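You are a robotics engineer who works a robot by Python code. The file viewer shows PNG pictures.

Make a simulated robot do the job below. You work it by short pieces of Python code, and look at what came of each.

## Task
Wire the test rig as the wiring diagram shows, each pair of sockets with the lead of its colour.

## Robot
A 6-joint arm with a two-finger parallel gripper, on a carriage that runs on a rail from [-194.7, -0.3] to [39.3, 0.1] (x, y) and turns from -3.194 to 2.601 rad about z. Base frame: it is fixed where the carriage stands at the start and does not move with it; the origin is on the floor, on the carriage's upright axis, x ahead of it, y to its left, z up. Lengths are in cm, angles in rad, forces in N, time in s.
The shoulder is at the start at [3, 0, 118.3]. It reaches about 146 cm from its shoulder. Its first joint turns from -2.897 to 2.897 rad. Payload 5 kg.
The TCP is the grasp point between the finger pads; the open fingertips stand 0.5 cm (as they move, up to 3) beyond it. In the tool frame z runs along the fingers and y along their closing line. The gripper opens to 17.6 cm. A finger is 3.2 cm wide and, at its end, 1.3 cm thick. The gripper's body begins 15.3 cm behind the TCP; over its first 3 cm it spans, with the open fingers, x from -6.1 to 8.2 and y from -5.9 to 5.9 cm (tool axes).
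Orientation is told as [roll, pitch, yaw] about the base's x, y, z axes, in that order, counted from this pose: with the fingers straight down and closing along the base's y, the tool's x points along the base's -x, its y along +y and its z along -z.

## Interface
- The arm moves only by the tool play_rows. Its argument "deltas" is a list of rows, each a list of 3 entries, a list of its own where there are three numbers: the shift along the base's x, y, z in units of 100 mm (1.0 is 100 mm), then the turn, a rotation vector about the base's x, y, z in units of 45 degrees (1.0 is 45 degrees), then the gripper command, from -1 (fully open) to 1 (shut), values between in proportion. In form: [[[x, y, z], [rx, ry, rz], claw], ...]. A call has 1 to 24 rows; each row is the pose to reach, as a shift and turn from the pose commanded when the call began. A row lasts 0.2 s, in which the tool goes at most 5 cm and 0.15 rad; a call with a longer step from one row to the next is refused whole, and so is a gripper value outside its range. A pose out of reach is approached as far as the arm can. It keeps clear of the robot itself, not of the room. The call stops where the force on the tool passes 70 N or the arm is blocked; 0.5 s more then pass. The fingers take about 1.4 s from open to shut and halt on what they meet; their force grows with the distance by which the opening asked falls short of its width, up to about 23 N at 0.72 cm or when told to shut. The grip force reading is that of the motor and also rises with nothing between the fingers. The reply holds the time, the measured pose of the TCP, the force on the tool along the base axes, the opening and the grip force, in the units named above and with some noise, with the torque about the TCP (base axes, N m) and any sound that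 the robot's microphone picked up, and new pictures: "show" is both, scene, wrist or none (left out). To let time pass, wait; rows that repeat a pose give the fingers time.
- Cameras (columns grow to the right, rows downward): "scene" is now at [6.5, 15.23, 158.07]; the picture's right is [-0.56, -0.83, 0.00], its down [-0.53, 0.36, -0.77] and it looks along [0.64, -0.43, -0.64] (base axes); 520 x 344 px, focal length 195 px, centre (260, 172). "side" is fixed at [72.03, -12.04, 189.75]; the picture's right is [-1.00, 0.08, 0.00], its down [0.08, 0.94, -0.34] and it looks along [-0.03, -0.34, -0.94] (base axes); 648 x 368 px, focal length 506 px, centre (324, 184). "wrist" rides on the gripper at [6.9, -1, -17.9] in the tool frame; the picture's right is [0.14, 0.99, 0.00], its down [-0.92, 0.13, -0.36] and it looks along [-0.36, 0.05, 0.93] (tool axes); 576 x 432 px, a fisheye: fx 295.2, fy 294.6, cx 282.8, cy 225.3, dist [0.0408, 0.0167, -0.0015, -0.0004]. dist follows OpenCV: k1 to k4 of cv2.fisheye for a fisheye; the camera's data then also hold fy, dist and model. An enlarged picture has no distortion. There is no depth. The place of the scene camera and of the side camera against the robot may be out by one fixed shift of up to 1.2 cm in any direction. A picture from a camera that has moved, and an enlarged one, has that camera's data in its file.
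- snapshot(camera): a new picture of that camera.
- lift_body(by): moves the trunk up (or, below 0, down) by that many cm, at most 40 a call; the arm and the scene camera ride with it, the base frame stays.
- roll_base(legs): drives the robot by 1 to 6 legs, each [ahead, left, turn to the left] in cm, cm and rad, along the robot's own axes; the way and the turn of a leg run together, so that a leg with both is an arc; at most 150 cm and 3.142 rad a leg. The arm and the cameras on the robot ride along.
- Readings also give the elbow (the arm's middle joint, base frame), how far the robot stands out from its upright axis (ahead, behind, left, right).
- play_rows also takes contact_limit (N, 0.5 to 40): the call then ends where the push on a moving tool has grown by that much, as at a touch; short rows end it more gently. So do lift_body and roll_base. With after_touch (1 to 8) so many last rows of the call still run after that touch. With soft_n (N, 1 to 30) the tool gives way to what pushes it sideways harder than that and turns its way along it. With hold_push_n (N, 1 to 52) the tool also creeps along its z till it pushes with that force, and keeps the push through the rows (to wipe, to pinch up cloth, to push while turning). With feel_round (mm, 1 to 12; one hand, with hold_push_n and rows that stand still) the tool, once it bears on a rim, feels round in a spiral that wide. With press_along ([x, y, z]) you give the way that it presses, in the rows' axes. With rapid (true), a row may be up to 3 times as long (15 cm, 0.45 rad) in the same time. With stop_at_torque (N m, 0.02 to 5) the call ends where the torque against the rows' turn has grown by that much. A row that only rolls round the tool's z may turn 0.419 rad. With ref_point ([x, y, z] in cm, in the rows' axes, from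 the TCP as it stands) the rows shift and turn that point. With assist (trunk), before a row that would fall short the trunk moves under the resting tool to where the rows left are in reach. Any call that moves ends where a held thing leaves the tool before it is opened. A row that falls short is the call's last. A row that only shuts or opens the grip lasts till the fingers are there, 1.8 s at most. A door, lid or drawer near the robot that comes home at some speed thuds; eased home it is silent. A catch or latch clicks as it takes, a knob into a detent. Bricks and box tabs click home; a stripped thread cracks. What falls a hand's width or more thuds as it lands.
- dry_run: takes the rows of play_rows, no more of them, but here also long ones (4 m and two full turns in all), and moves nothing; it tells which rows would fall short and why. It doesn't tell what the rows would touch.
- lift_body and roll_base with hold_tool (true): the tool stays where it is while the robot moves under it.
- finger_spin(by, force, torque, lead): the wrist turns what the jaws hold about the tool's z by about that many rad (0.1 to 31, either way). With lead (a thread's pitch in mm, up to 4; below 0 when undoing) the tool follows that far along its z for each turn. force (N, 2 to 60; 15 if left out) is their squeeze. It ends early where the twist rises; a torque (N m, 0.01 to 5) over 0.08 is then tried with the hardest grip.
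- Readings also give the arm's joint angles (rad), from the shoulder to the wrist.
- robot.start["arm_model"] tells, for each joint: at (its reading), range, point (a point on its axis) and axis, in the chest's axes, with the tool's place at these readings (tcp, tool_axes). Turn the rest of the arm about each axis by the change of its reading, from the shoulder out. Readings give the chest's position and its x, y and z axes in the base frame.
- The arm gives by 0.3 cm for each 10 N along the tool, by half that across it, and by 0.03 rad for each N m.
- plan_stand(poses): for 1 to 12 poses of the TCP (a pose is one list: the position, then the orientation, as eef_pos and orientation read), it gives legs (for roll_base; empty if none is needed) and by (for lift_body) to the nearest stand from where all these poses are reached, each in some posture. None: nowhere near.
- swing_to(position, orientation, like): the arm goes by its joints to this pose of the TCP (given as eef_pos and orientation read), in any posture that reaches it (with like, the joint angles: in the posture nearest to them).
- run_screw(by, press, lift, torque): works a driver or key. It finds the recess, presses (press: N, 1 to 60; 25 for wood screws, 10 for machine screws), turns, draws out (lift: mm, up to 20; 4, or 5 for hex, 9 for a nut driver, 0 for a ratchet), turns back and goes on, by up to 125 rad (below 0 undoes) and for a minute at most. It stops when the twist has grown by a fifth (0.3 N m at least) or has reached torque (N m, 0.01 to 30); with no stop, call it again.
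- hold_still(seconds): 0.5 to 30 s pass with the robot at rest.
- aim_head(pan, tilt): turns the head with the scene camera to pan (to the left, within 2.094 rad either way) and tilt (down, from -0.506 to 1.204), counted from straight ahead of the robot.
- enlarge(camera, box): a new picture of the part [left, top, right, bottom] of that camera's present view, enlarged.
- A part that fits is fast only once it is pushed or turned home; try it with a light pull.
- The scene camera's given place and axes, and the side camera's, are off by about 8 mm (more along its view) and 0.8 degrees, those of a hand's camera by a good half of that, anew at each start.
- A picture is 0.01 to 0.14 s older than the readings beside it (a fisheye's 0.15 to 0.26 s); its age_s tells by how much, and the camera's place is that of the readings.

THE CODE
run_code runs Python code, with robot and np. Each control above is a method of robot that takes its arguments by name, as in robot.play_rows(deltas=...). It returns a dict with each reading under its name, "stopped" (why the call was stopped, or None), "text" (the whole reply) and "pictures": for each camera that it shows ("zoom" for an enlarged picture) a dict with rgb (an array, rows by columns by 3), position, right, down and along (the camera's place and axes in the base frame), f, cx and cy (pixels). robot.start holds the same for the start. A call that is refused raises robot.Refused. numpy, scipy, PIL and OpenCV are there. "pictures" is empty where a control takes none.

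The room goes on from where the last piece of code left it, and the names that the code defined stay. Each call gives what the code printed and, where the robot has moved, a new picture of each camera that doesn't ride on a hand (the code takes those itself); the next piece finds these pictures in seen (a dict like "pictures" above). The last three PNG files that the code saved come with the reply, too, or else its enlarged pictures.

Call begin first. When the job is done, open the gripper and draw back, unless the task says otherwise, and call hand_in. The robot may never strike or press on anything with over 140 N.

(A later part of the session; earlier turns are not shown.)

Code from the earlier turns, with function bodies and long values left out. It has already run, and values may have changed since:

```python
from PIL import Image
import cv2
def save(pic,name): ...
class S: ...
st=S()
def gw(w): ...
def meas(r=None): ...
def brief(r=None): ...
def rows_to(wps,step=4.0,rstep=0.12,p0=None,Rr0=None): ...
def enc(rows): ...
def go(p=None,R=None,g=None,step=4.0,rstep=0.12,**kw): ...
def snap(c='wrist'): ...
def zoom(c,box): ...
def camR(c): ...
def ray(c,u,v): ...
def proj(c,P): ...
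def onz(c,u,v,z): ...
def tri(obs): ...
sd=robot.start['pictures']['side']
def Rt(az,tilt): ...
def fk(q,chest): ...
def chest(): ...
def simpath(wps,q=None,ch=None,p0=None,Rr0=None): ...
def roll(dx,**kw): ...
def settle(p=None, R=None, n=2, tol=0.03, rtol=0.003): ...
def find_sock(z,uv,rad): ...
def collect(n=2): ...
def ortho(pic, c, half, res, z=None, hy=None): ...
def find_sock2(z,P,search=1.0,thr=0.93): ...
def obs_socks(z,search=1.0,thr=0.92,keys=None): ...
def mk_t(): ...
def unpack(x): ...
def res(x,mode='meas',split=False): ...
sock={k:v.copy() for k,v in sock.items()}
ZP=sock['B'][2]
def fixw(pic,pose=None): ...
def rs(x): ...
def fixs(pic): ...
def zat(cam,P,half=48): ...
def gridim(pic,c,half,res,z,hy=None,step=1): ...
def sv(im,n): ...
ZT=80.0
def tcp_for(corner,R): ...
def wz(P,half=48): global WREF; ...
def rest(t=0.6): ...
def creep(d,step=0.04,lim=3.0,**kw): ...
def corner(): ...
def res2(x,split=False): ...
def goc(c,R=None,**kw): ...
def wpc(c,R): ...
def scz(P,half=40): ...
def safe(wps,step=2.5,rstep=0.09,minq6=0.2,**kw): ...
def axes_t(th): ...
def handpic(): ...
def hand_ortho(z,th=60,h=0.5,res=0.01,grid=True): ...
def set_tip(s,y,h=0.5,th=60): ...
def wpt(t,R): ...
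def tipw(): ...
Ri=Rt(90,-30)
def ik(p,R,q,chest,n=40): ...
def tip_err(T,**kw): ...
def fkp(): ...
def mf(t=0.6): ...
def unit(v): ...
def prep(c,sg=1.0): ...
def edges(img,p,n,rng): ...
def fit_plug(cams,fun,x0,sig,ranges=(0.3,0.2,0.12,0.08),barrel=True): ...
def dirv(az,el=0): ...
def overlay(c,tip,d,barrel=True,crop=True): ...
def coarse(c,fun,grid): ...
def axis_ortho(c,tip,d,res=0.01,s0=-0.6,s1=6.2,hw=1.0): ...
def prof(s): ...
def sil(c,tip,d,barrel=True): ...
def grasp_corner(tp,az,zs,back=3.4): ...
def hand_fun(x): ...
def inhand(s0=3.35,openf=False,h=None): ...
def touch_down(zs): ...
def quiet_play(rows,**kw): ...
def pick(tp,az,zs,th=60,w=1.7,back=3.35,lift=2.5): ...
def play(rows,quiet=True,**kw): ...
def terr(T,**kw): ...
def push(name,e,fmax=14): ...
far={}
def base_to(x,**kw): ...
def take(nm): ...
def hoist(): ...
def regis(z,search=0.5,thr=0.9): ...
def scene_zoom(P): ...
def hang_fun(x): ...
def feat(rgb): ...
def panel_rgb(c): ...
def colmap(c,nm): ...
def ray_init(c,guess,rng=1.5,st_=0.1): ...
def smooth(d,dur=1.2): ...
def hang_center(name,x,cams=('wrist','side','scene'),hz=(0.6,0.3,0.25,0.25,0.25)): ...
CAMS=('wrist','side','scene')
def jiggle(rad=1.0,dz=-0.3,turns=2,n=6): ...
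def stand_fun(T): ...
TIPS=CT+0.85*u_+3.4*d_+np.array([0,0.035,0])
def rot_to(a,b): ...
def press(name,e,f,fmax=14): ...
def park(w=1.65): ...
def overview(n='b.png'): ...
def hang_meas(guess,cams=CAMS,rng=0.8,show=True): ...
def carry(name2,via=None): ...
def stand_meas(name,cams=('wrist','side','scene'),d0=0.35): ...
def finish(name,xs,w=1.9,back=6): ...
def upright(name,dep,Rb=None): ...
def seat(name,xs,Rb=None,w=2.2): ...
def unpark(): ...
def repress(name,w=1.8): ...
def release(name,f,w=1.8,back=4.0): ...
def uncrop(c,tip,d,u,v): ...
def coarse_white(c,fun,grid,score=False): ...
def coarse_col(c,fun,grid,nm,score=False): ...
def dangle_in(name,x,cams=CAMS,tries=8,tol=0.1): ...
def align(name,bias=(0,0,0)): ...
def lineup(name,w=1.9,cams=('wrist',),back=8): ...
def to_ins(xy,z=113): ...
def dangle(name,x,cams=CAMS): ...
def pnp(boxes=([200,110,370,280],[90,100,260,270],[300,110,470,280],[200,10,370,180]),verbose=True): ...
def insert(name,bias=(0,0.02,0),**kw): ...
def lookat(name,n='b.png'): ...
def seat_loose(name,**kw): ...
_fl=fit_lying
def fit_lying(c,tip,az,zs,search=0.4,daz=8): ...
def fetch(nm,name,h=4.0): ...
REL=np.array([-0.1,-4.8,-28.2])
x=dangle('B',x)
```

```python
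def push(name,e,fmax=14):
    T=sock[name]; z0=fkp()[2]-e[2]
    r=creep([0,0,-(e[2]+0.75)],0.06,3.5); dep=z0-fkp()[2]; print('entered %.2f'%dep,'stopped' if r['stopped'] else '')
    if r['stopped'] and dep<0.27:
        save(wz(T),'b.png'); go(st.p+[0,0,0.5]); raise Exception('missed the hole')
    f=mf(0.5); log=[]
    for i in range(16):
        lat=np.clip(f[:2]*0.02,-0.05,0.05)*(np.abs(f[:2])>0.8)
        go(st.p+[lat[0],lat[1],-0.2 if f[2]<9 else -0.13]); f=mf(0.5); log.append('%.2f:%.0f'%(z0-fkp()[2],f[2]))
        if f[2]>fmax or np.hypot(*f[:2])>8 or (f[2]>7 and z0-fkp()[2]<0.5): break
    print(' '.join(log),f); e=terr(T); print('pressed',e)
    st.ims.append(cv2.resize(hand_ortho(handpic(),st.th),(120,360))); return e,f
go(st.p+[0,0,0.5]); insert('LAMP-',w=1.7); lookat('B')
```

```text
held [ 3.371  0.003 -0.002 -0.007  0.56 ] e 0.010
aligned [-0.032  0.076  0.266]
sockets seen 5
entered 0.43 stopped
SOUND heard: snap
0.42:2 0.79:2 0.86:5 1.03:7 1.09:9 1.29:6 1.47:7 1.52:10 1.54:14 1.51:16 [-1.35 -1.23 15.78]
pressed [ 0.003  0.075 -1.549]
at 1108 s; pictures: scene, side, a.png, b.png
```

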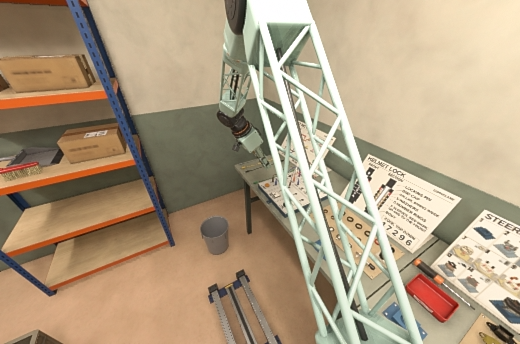

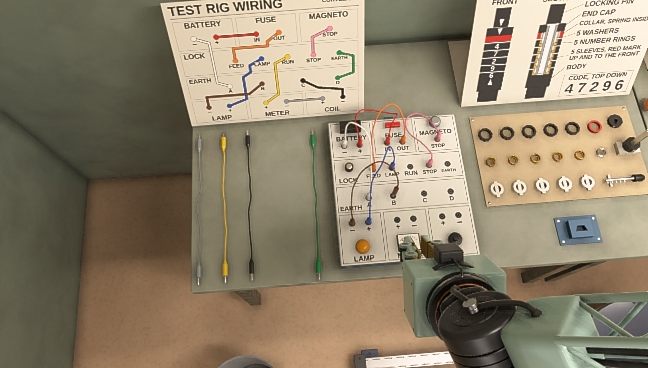

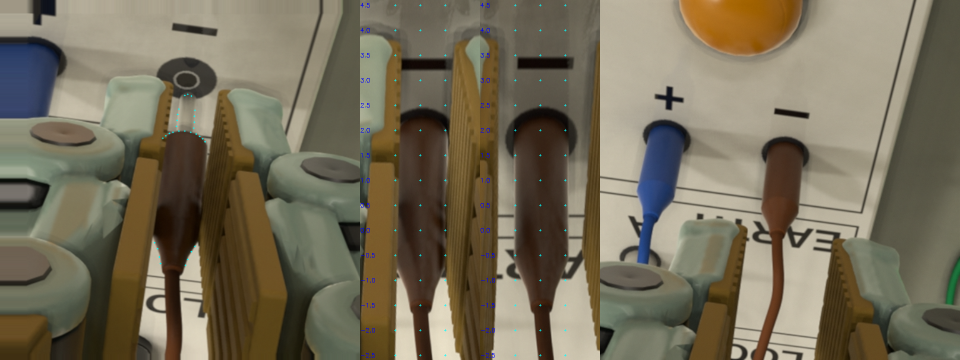

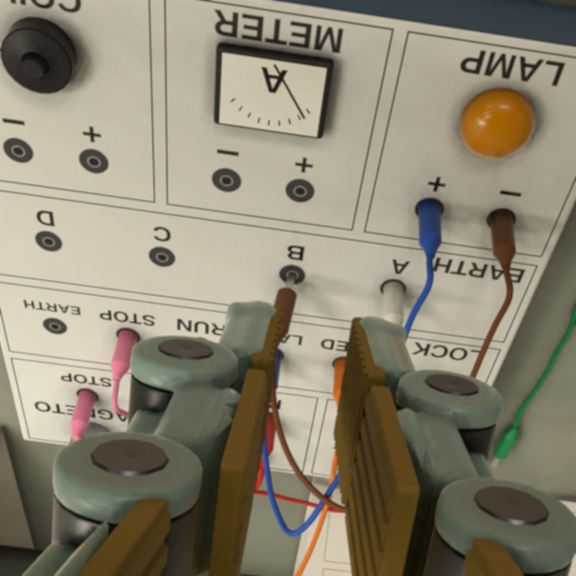

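```python
seat_loose('B'); park(); overview('c.png')
```

```text
standing [0.203 0.101 0.101] 0.009 [0.74]
gripped 1.04 [0.91 0.28 0.23]
upright [-1.07  0.14  0.78] [-0.016 -0.03  -0.271]
SOUND heard: snap
0.49:1 0.69:2 0.96:2 1.10:2 1.09:5 1.38:8 1.48:7 1.78:6 1.84:10 1.82:13 1.82:15 [-0.28  1.11 14.82]
pressed [-0.011  0.009 -1.676]
at 1148 s; pictures: scene, side, b.png, a.png, c.png
```

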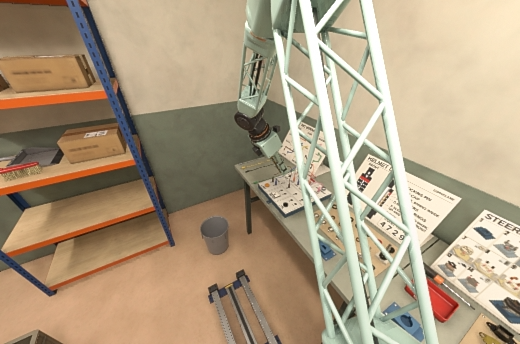

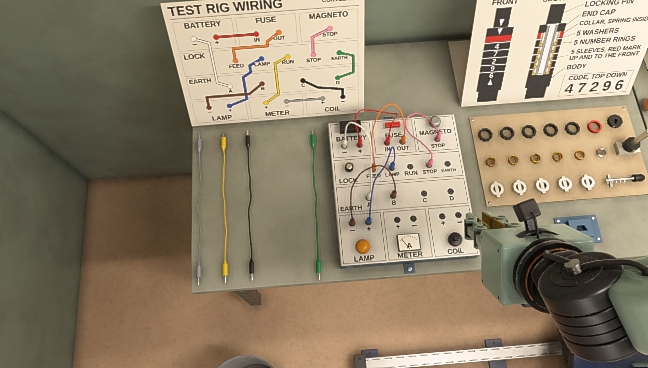

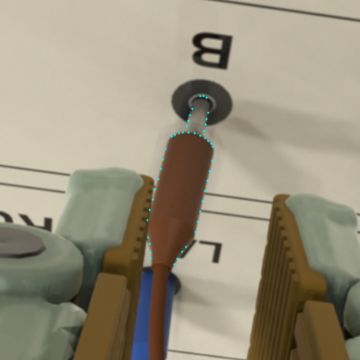

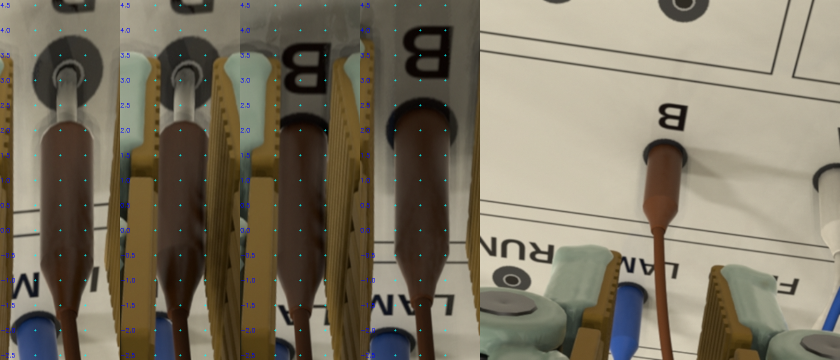

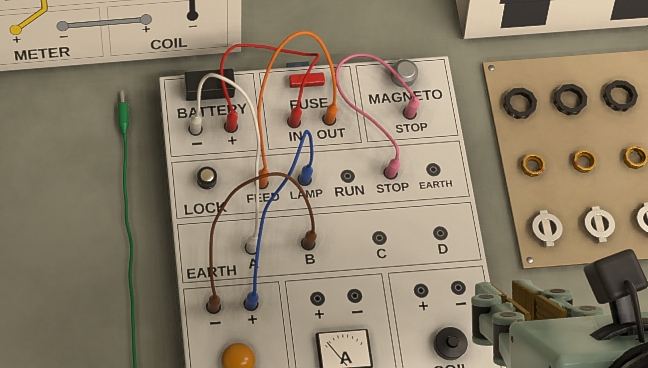

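```python
x=fetch('yellow','RUN'); save(snap(),'b.png')
```

```text
base [-4.65, -0.16, -0.004] [-4.8, 0.1, 118.4] None
lying [ 92.68  -66.448  80.55 ] -89.84250202060856 e 0.011
touch True corner above surface 0.14
open fit [ 3.41  -0.071 -0.    -0.001  0.56 ] e 0.012
held [ 3.44   0.021 -0.002 -0.007  0.56 ] e 0.013 w 1.05 gf 22.3
base [-27.52, -0.31, 0.006] [-27.35, 0.01, 118.47] None
hang [0.645 0.424 4.012 0.014 0.079] 0.012 [('wr', 0.78, -1), ('si', 0.7, 1), ('sc', 0.68, 8)]
at 1196 s; pictures: scene, side, c.png, a.png, b.png
```

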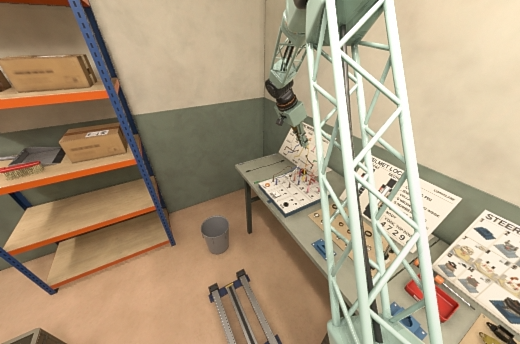

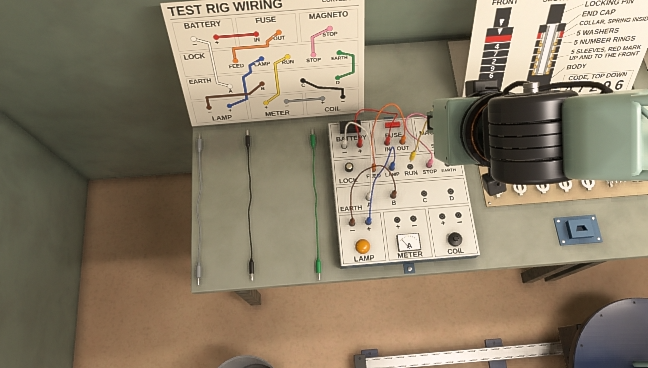

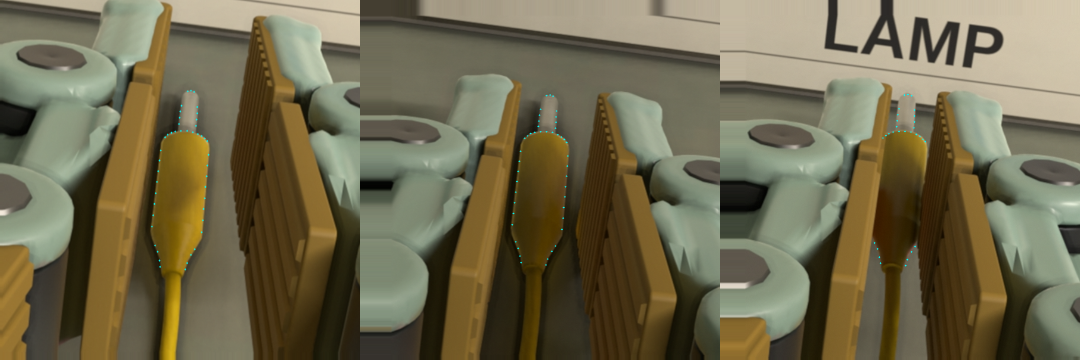

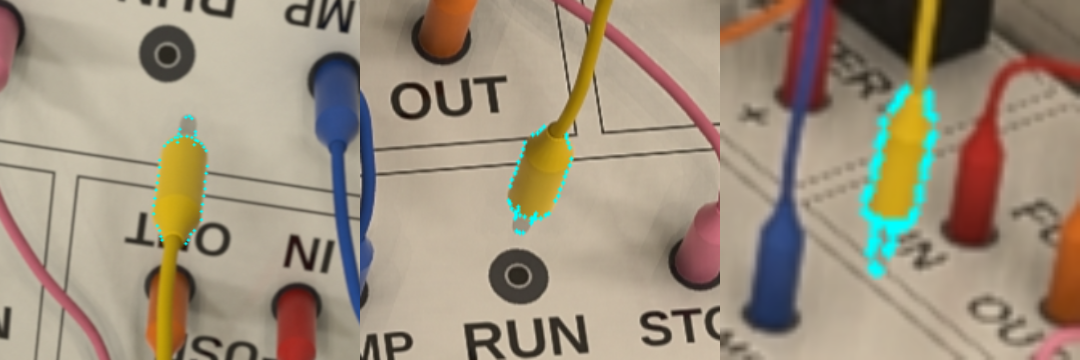

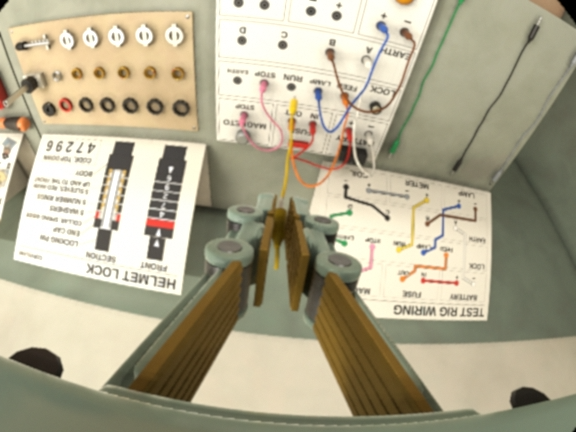

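```python
x=dangle('RUN',x); carry('MET+',[[54,-45,ZP+16],[55.5,-41,ZP+10]]); save(snap(),'b.png'); save(zat('side',[53,-50,88],70),'c.png')
```

```text
hang [-0.118 -0.416  1.375  0.01   0.073] 0.010 [('wr', 0.77, -1), ('si', 0.71, 1), ('sc', 0.64, 8)]
hang [-0.125 -0.421  0.223  0.015  0.06 ] 0.014
  up [-0.164 -0.228  1.672  0.005  0.069] 0.007
hang [-0.142 -0.209  0.234  0.004  0.054] 0.016
  up [-0.08  -0.01   1.82   0.004  0.076] 0.008
hang [-0.024 -0.023  0.182  0.002  0.053] 0.016
down [ 0.005 -0.009 -0.245  0.009  0.102] 0.017
at 1230 s; pictures: scene, side, a.png, b.png, c.png
```

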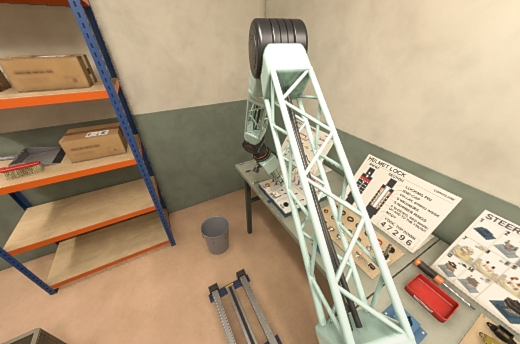

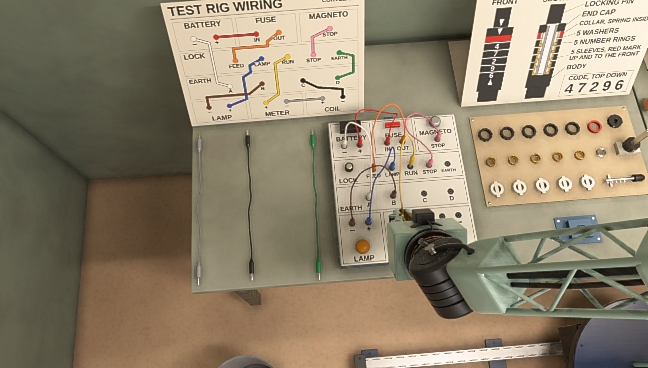

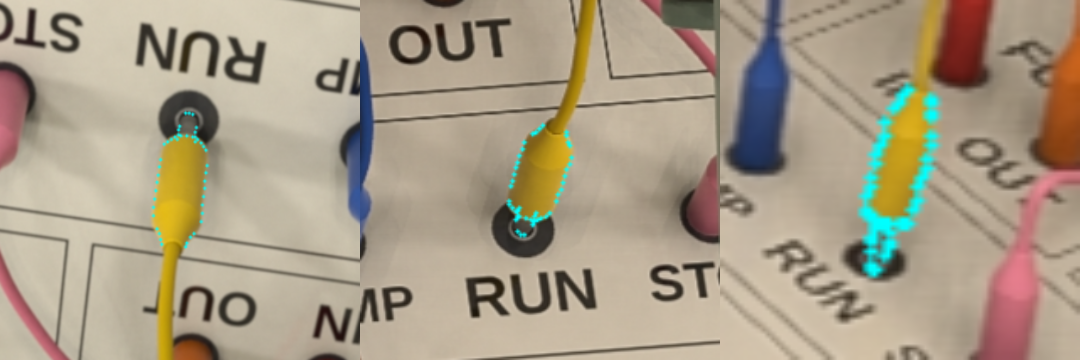

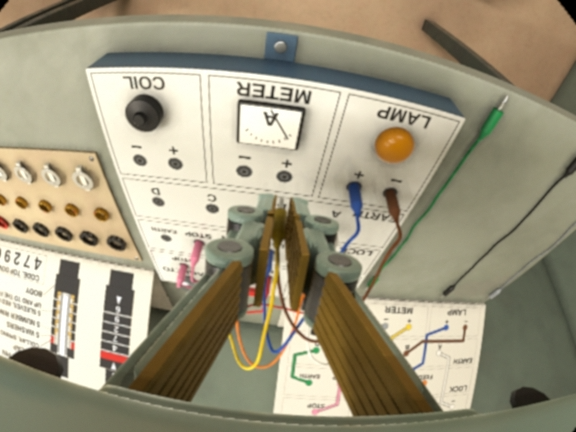

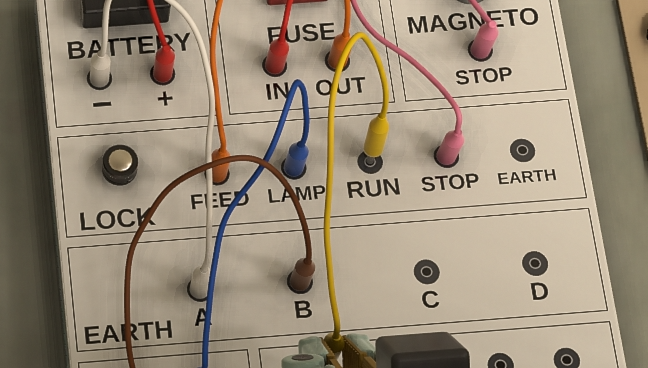

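```python
insert('MET+',bias=(0,0.04,0)); lookat('RUN'); save(zat('side',[53,-50,88],70),'c.png')
```

```text
held [ 3.488  0.007 -0.003  0.002  0.56 ] e 0.013
aligned [0.025 0.036 0.329]
sockets seen 6
entered 0.60 stopped
SOUND heard: snap
0.79:2 0.89:2 1.12:3 1.24:7 1.22:8 1.55:7 1.60:6 1.79:12 1.78:14 [-0.67  0.74 14.37]
pressed [ 0.035  0.019 -1.586]
at 1256 s; pictures: scene, side, a.png, b.png, c.png
```

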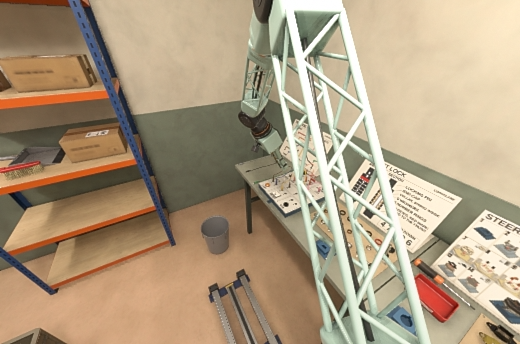

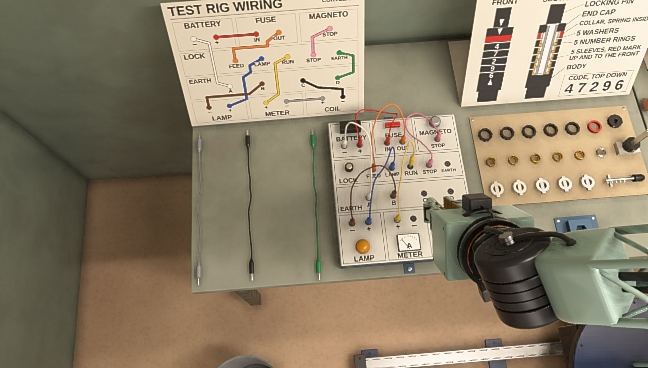

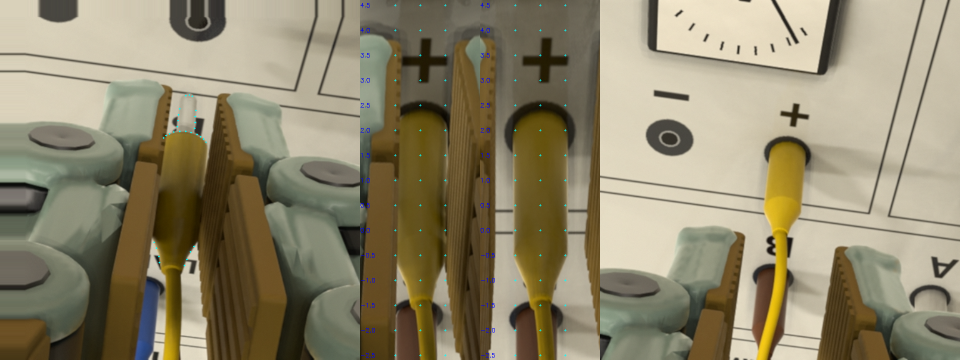

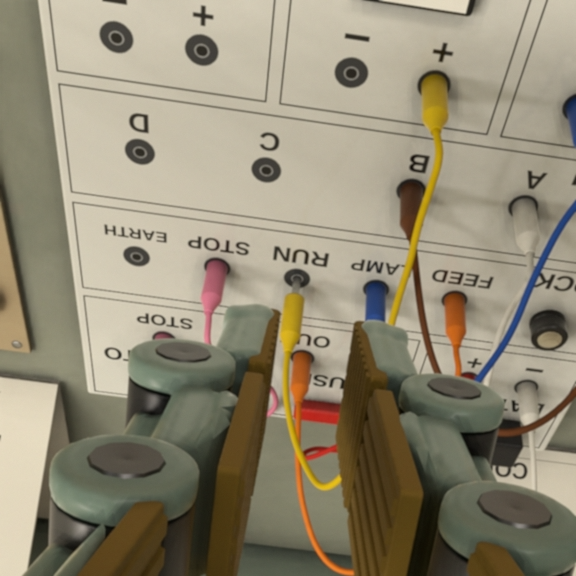

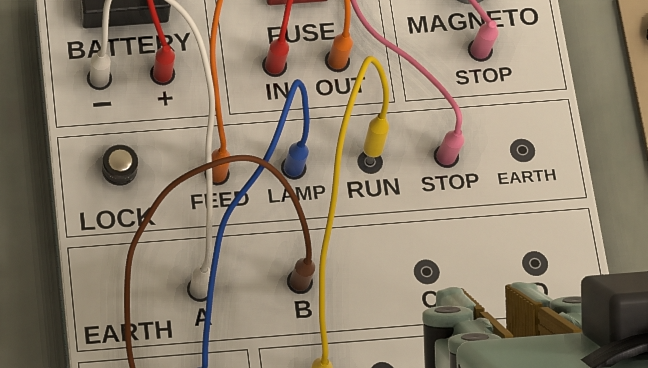

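```python
Ri=Rt(102,-30); safe([(st.p+[-2.5,0,0],Ri,st.g)],1.5)
try: seat_loose('RUN')
finally: Ri=Rt(90,-30)
park(); overview('c.png')
```

```text
standing [0.214 0.01  0.148] 0.009 [0.85]
gripped 1.07 [ 0.13  0.57 -0.14]
upright [ 0.02 -0.01 -0.27] [-0.047  0.124 -0.3  ]
SOUND heard: snap
0.34:1 0.38:3 0.71:1 0.96:3 0.95:5 1.09:8 1.28:6 1.48:7 1.59:10 1.57:11 1.61:15 [ 1.47  0.15 15.02]
pressed [-0.034  0.128 -1.65 ]
at 1297 s; pictures: scene, side, b.png, a.png, c.png
```

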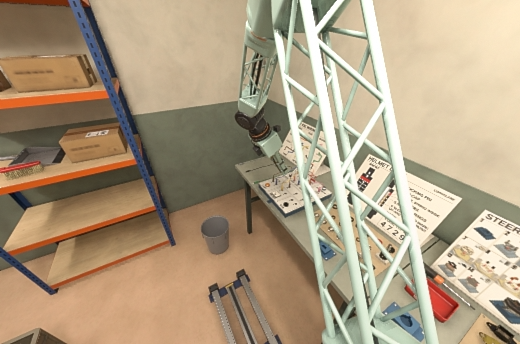

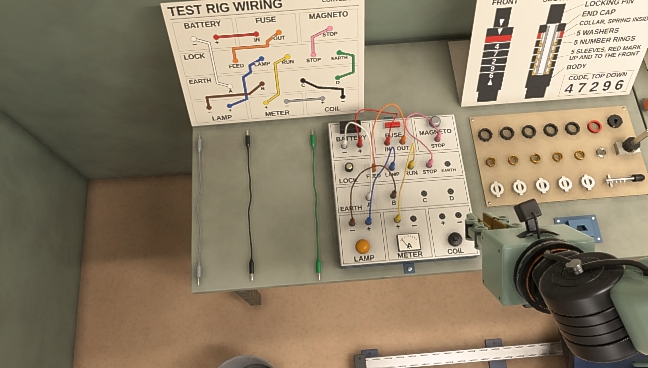

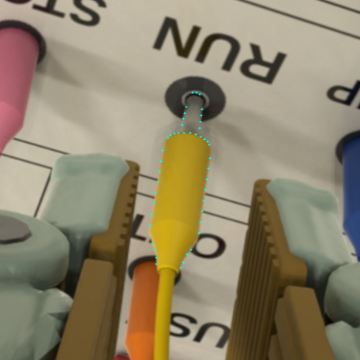

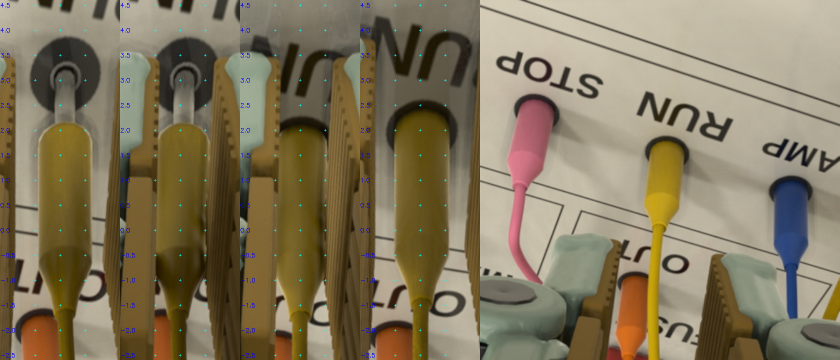

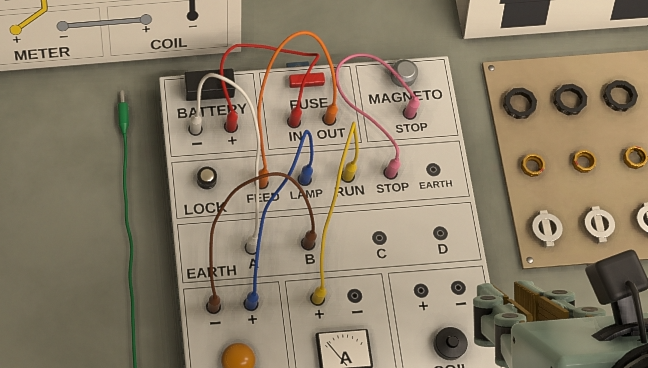

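```python
print('rig edge',onz(fixs(sd),328.5,124,ZP),onz(fixs(sd),338.5,265,ZP))
st.lead='green'; st.th=60; tp=far['green'][0].copy(); az=-np.pi/2
Rg=Rt(258,60); c=grasp_corner(tp,az,ZT,3.38)
safe([(tcp_for([73,-48,108],Rt(270,45)),Rt(270,45),gw(2.0)),(tcp_for(c+[0.5,2,12],Rg),Rg,gw(2.0)),(tcp_for(c+[0,0,5],Rg),Rg,gw(2.0))],3.0)
creep([0,0,-2.8],0.4,3); rest(); brief()
z=wz(tp-2.5*dirv(az)); tp,az,e=fit_lying(z,tp,az,ZT); print(tp,np.degrees(az),e); sv(overlay(z,tp,dirv(az)),'a.png')
save(zat('side',[69,-54,85],70),'b.png'); save(snap(),'c.png')
```

```text
rig edge [ 67.269 -65.133  83.685] [ 67.882 -31.713  83.685]
t 1304.4 p [71.12, -60.67, 84.79] o [-0.006, 1.047, 1.364] F [0.2, 0.2, 0.9] w 1.99 gf 0.0 q [0.312, 1.417, 0.0, 0.742, -1.169, 1.21, -1.082] stop None
[ 71.168 -65.474  80.55 ] -91.95529502797616 0.014725637659741848
at 1304 s; pictures: scene, side, a.png, b.png, c.png
```

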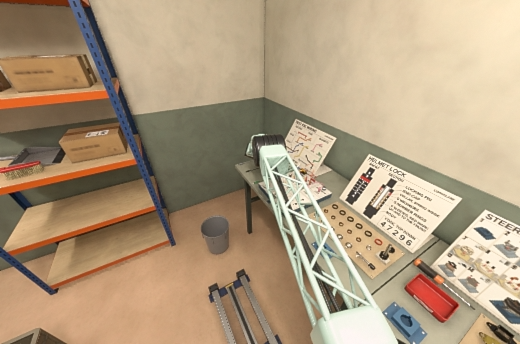

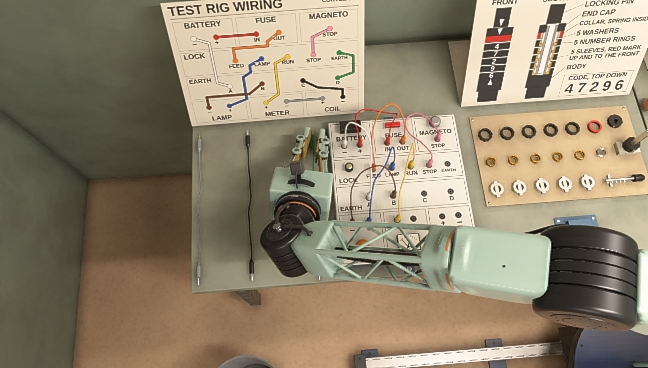

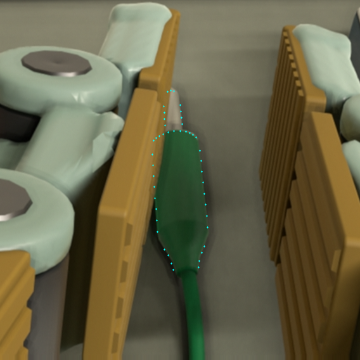

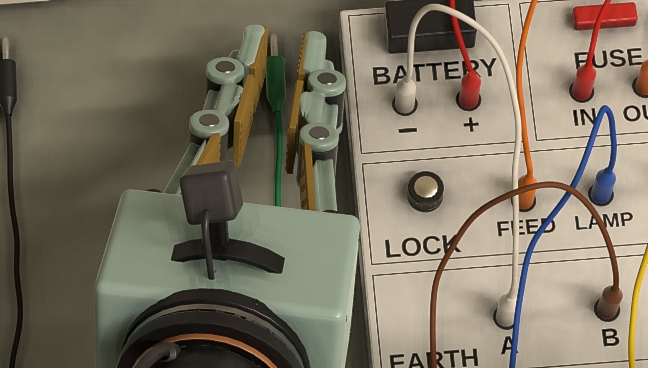

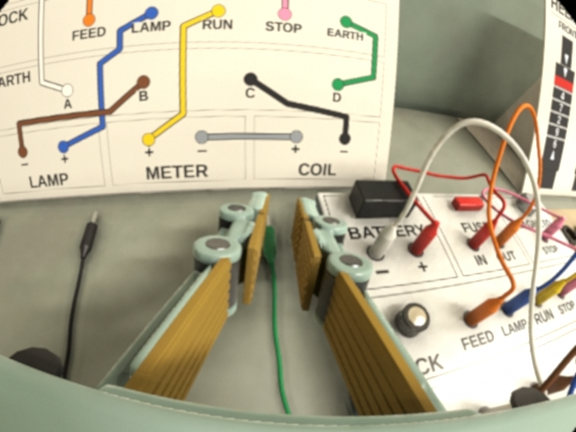

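```python
c=grasp_corner(tp,az,ZT,3.38); dp=tcp_for(c+[0,0,2.2],Rg)-meas()[0]; dp[2]=0; go(st.p+dp,step=0.4)
hz=touch_down(ZT)
if abs(hz)<0.3:
    go(st.p+[0,0,0.05]); go(g=1.0); rest(0.5); brief(); go(g=gw(1.6)); rest(0.5)
    x,e,h=inhand(3.35,True); print('open fit',x,e); ims=[overlay(h,*hand_fun(x))]
    if abs(x[0]-3.35)>0.13:
        go(st.p+[0,0,0.25]); go(st.p+(x[0]-3.35)*dirv(np.radians(258)),step=0.2); creep([0,0,-0.6],0.04,2.5); go(st.p+[0,0,0.05])
    go(g=1.0); rest(0.5); go(st.p+[0,0,2.5],step=0.5); rest(0.5)
    x,e,h=inhand(3.35); print('held',x,e,st.r['gripper_width']); ims.append(overlay(h,*hand_fun(x),False)); st.hx=x; st.tip=hand_fun(x)[0]
    sv(np.hstack(ims),'a.png')
```

```text
touch True corner above surface 0.03
t 1312.9 p [71.59, -60.66, 82.82] o [-0.005, 1.048, 1.363] F [0.3, -0.1, 2.0] w 1.01 gf 22.5 q [0.309, 1.456, 0.0, 0.691, -1.164, 1.215, -1.093] stop None
open fit [ 3.419  0.012 -0.001 -0.019  0.56 ] 0.012023253591990206
held [ 3.403  0.021 -0.002 -0.015  0.56 ] 0.012553289016288709 1.0
at 1317 s; pictures: scene, side, a.png
```

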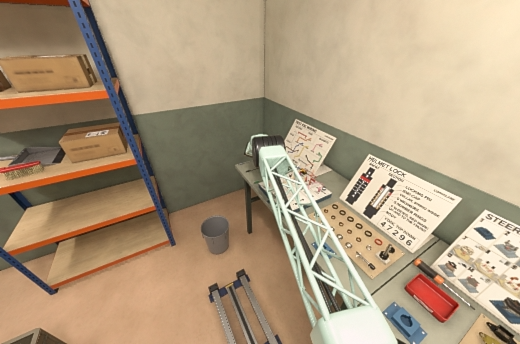

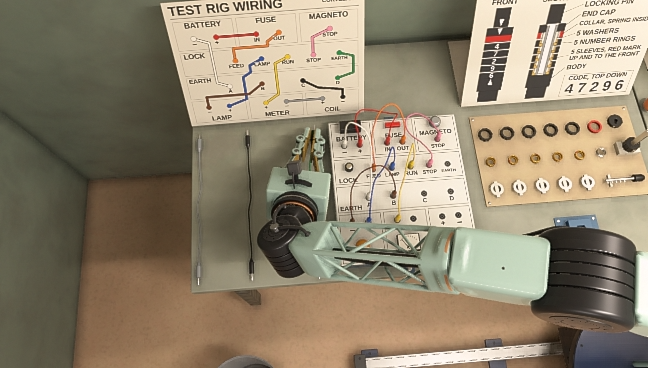

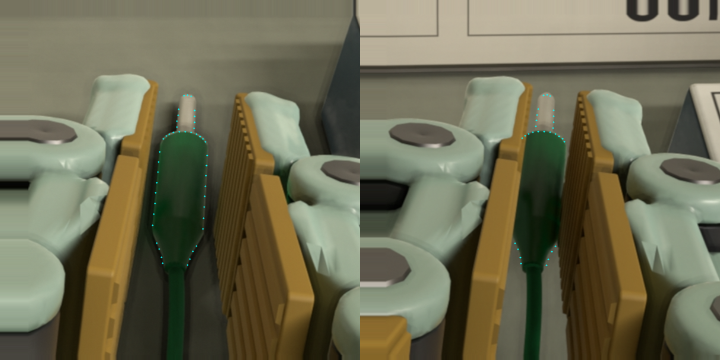

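```python
Rg=Rt(270,60)
safe([wpc([73,-60,88],st.R),wpc([74,-52,99],Rg),wpc([74,-45,106],Rg),wpc([74,-41,113],Rt(270,45)),wpc([71,-38,121],Rt(270,25))],2.0)
def present(name,h=4.0):
    T=sock[name]; t=T+[0,0,h]-REL+Ri@st.tip
    to_ins(t[:2],t[2]+7); rest(2); smooth([0,0,-7],2.0); rest(4)
    x,r=hang_meas(T+[0,0,h],CAMS,1.8); print('hang',x-np.r_[T,0,0],'%.3f'%r,st.hs); return x
x=present('LEARTH'); save(snap(),'b.png')
```

```text
hang [0.783 0.076 3.947 0.029 0.058] 0.009 [('wr', 0.76, -1), ('si', 0.76, 1), ('sc', 0.73, 6)]
at 1345 s; pictures: scene, side, a.png, b.png
```

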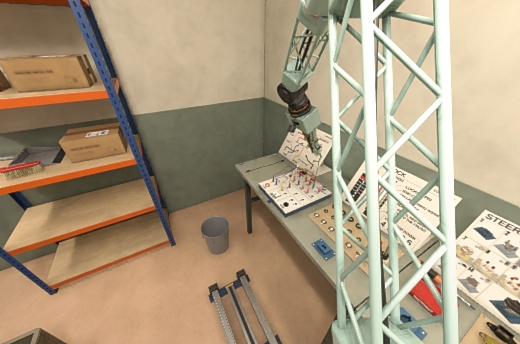

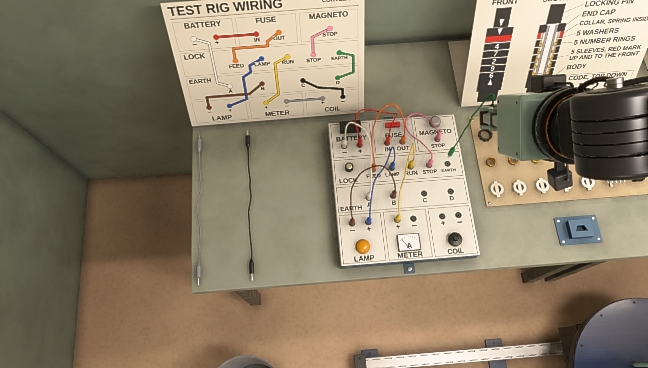

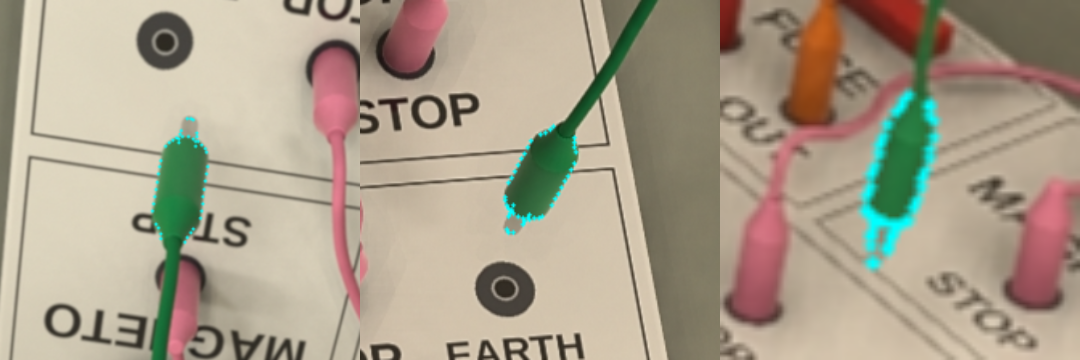

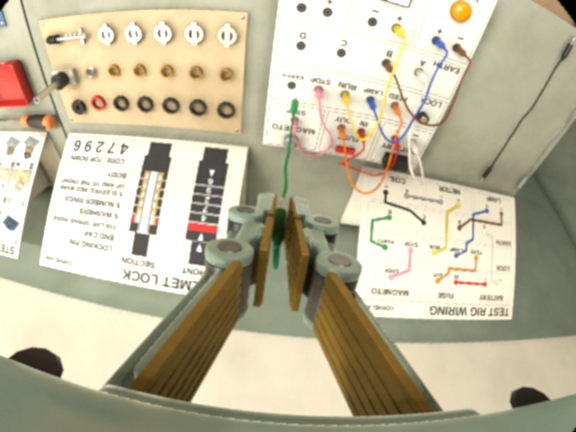

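```python
x=dangle('LEARTH',x); safe([wpt([42,-48,ZP+16],Ri)],0.6); rest(0.5)
for bx in(-27,-40,-52):
    ch=np.array([bx,0,118.4]); q,e=ik(st.p,st.R,st.r['joint angles'],ch)
    for azd in(120,140):
        R_=Rt(azd,-30); s=simpath([wpt(sock['D']+[0,0,3],R_)[:2],wpt(sock['LEARTH']+[0,0,0],Rt(azd,-22))[:2]],q,ch); print(bx,azd,round(e,2),s['q'],s['margin'].min().round(2),s['minq6'].round(2),round(s['err'],2))
```

```text
hang [-0.386 -0.364  1.427  0.016  0.048] 0.009 [('wr', 0.81, -1), ('si', 0.76, 1), ('sc', 0.73, 6)]
hang [-0.401 -0.391  0.213  0.012  0.04 ] 0.010
  up [-0.344 -0.148  1.689  0.006  0.044] 0.006
hang [-0.256 -0.151  0.196  0.003  0.038] 0.005
  up [-0.13   0.06   1.644  0.007  0.048] 0.004
hang [-0.056  0.014  0.213  0.012  0.042] 0.013
down [ 0.005 -0.038 -0.268  0.024  0.094] 0.014
-27 120 0.0 [ 0.613  0.778  0.     1.971 -1.317  0.164  1.72 ] 0.35 0.16 0.0
-27 140 0.0 [ 0.679  0.77   0.     1.997 -2.484  0.011  2.501] -0.09 0.01 0.0
-40 120 0.0 [ 0.521  0.871  0.     1.696 -0.681  0.303  1.152] 0.7 0.28 0.0
-40 140 0.0 [ 0.578  0.856  0.     1.737 -0.265  0.173  0.373] 0.56 0.08 0.0
-52 120 0.0 [ 0.457  0.986  0.     1.388 -0.461  0.488  0.97 ] 0.99 0.4 0.0
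-52 140 0.0 [ 0.505  0.964  0.     1.447 -0.205  0.361  0.371] 0.91 0.17 0.0
at 1372 s; pictures: scene, side, a.png
```

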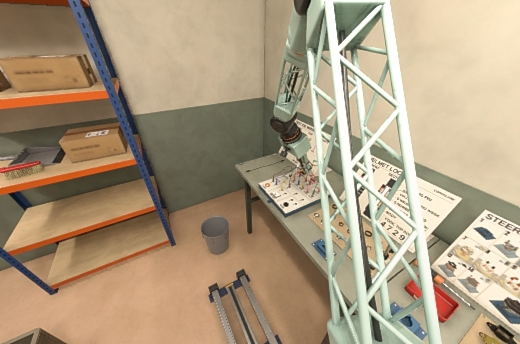

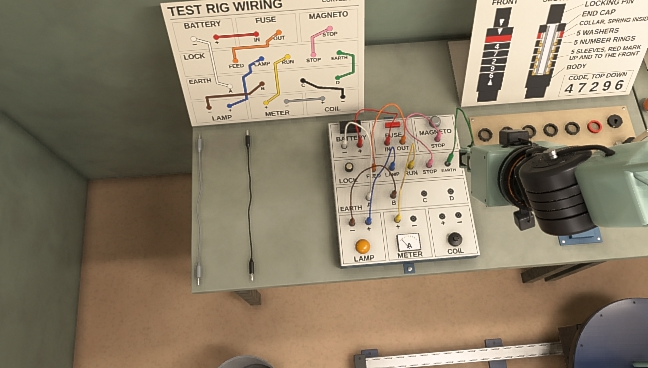

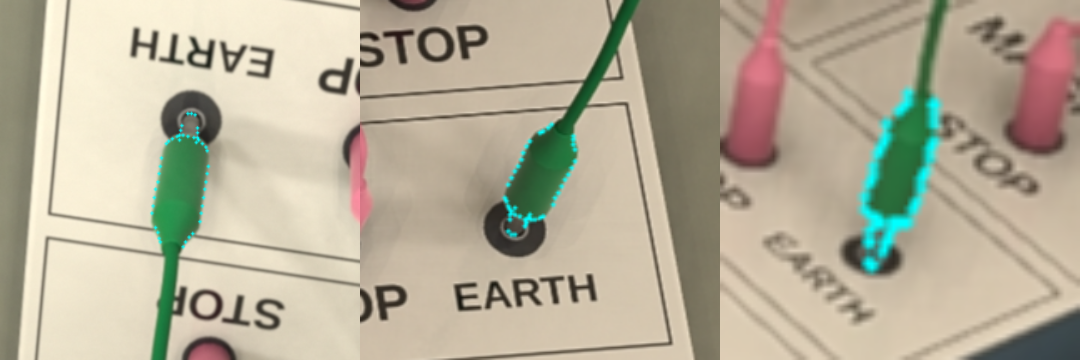

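```python
pb,Rb_=st.p.copy(),st.R.copy()
base_to(-62,hold_tool=True); brief(); print(st.p-pb)
Ri=Rt(118,-30)
carry('D',[[44,-46.5,ZP+11]]); save(snap(),'b.png'); save(zat('side',[43,-52,88],70),'c.png')
```

```text
base [-61.97, 0.08, -0.009] [-61.95, 0.02, 118.41] None
t 1379.3 p [41.66, -46.81, 104.56] o [0.002, -0.527, -1.576] F [0.3, 0.0, 0.2] w 1.0 gf 22.9 q [0.283, 1.075, 0.0, 0.846, -0.565, 1.126, 1.511] stop None
[-0.373 -0.978 -0.066]
at 1386 s; pictures: scene, side, b.png, c.png
```

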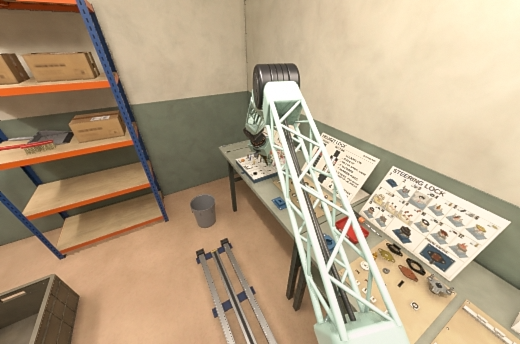

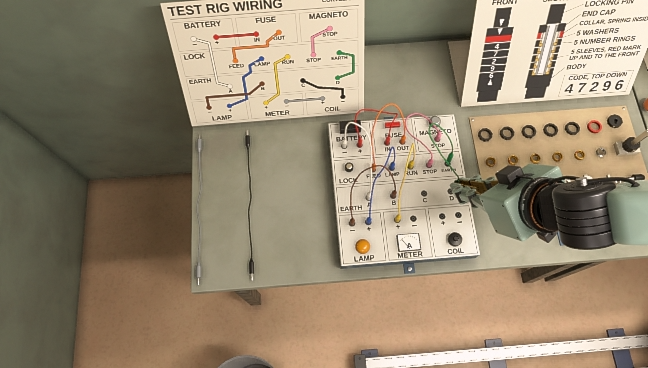

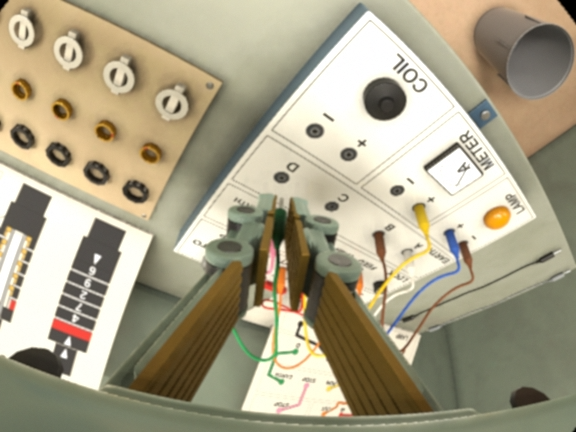

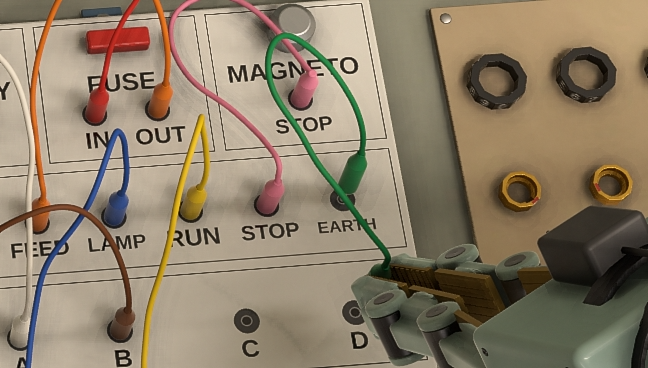

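```python
pnp()
assert st.npnp>=3
insert('D',bias=(-0.015,0.03,0))
Ri=Rt(145,-30); T=sock['LEARTH']; st.tip=TIPS.copy(); pg=wpt(T+[0,0,-0.39],Ri)[0]; q=pg-Ri[:,2]*14
safe([(st.p+[-3,1,3],st.R,st.g),(q,Ri,gw(1.9))],1.2); rest()
save(wz(T+[0,0,4],80),'b.png'); save(zat('side',[43,-52,88],70),'c.png')
```

```text
pnp n 5 rms 0.36 [ 0.089 -0.019  0.05 ] [ 0.595 -0.268 -0.021]
held [ 3.436  0.017 -0.001  0.     0.56 ] e 0.010
aligned [0.015 0.005 0.281]
sockets seen 3
entered 0.55 stopped
SOUND heard: snap
0.63:2 0.74:2 1.08:4 1.05:6 1.18:8 1.29:6 1.60:7 1.62:10 1.63:14 [-0.23  1.41 14.14]
pressed [-0.034  0.035 -1.517]
at 1411 s; pictures: scene, side, a.png, b.png, c.png
```

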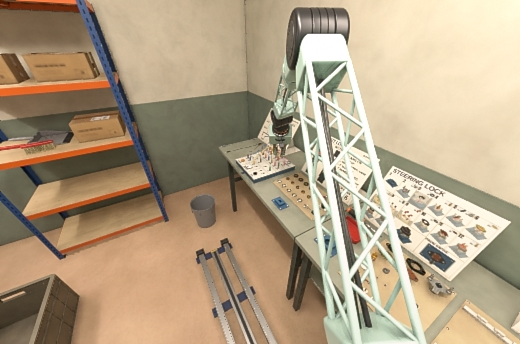

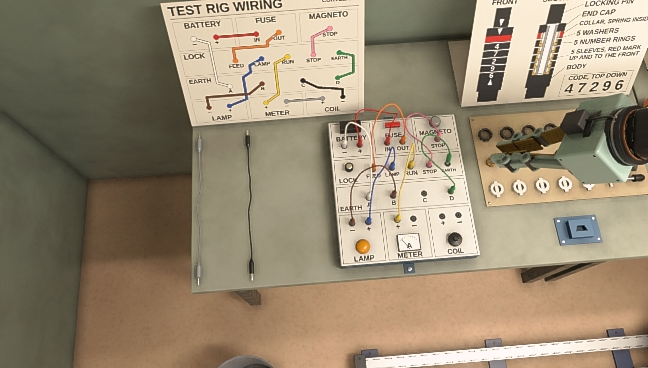

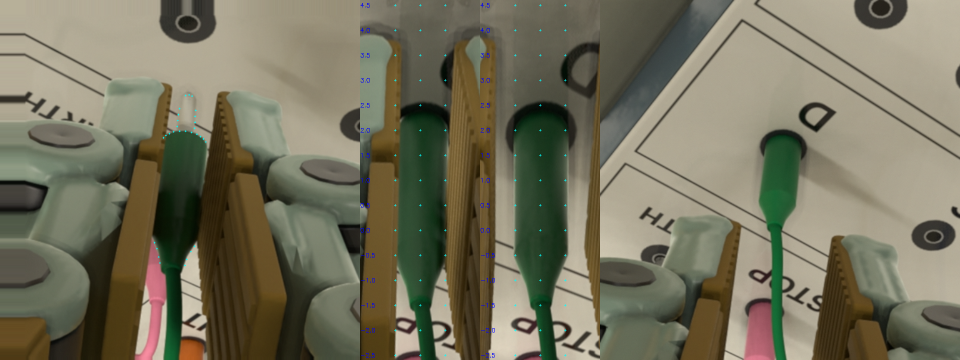

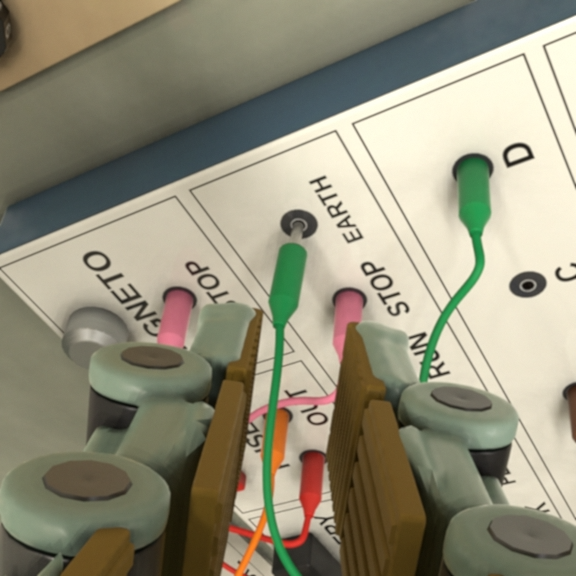

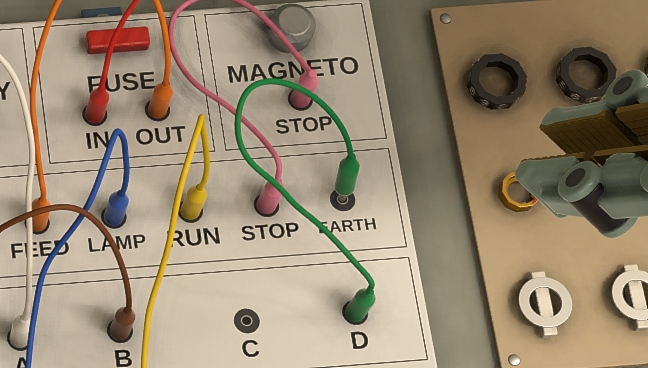

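```python
safe([(pg-Ri[:,2]*9,Ri,gw(1.9))],1.0); rest()
xs,e=stand_meas('LEARTH',('wrist','side'),0.25); print(st.npnp); sv(np.hstack(st.ims),'b.png')
assert e<0.02 and np.hypot(xs[1],xs[2])<0.25 and 0.05<xs[0]<0.5
finish('LEARTH',xs)
Ri=Rt(90,-30)
safe([(np.r_[st.p[:2],108],st.R,st.g),(np.array([30,-40,110.]),Rt(140,0),st.g)],2.5); base_to(-27); park(); overview('c.png')
```

```text
standing [ 0.245 -0.104  0.149] 0.018 [0.9, 0.7]
4
gripped 1.02 [-0.05 -0.18  0.07]
upright [ 0.57 -0.46 -0.09] [ 0.102 -0.024 -0.28 ]
SOUND heard: snap
0.50:2 0.53:2 0.77:2 0.97:3 1.13:4 1.23:6 1.26:7 1.37:6 1.63:7 1.77:11 1.75:15 [-2.16 -0.53 15.42]
pressed [ 0.073 -0.167 -1.626]
base [-26.91, -0.02, -0.01] [-27.01, 0.05, 118.36] None
at 1457 s; pictures: scene, side, b.png, a.png, c.png
```

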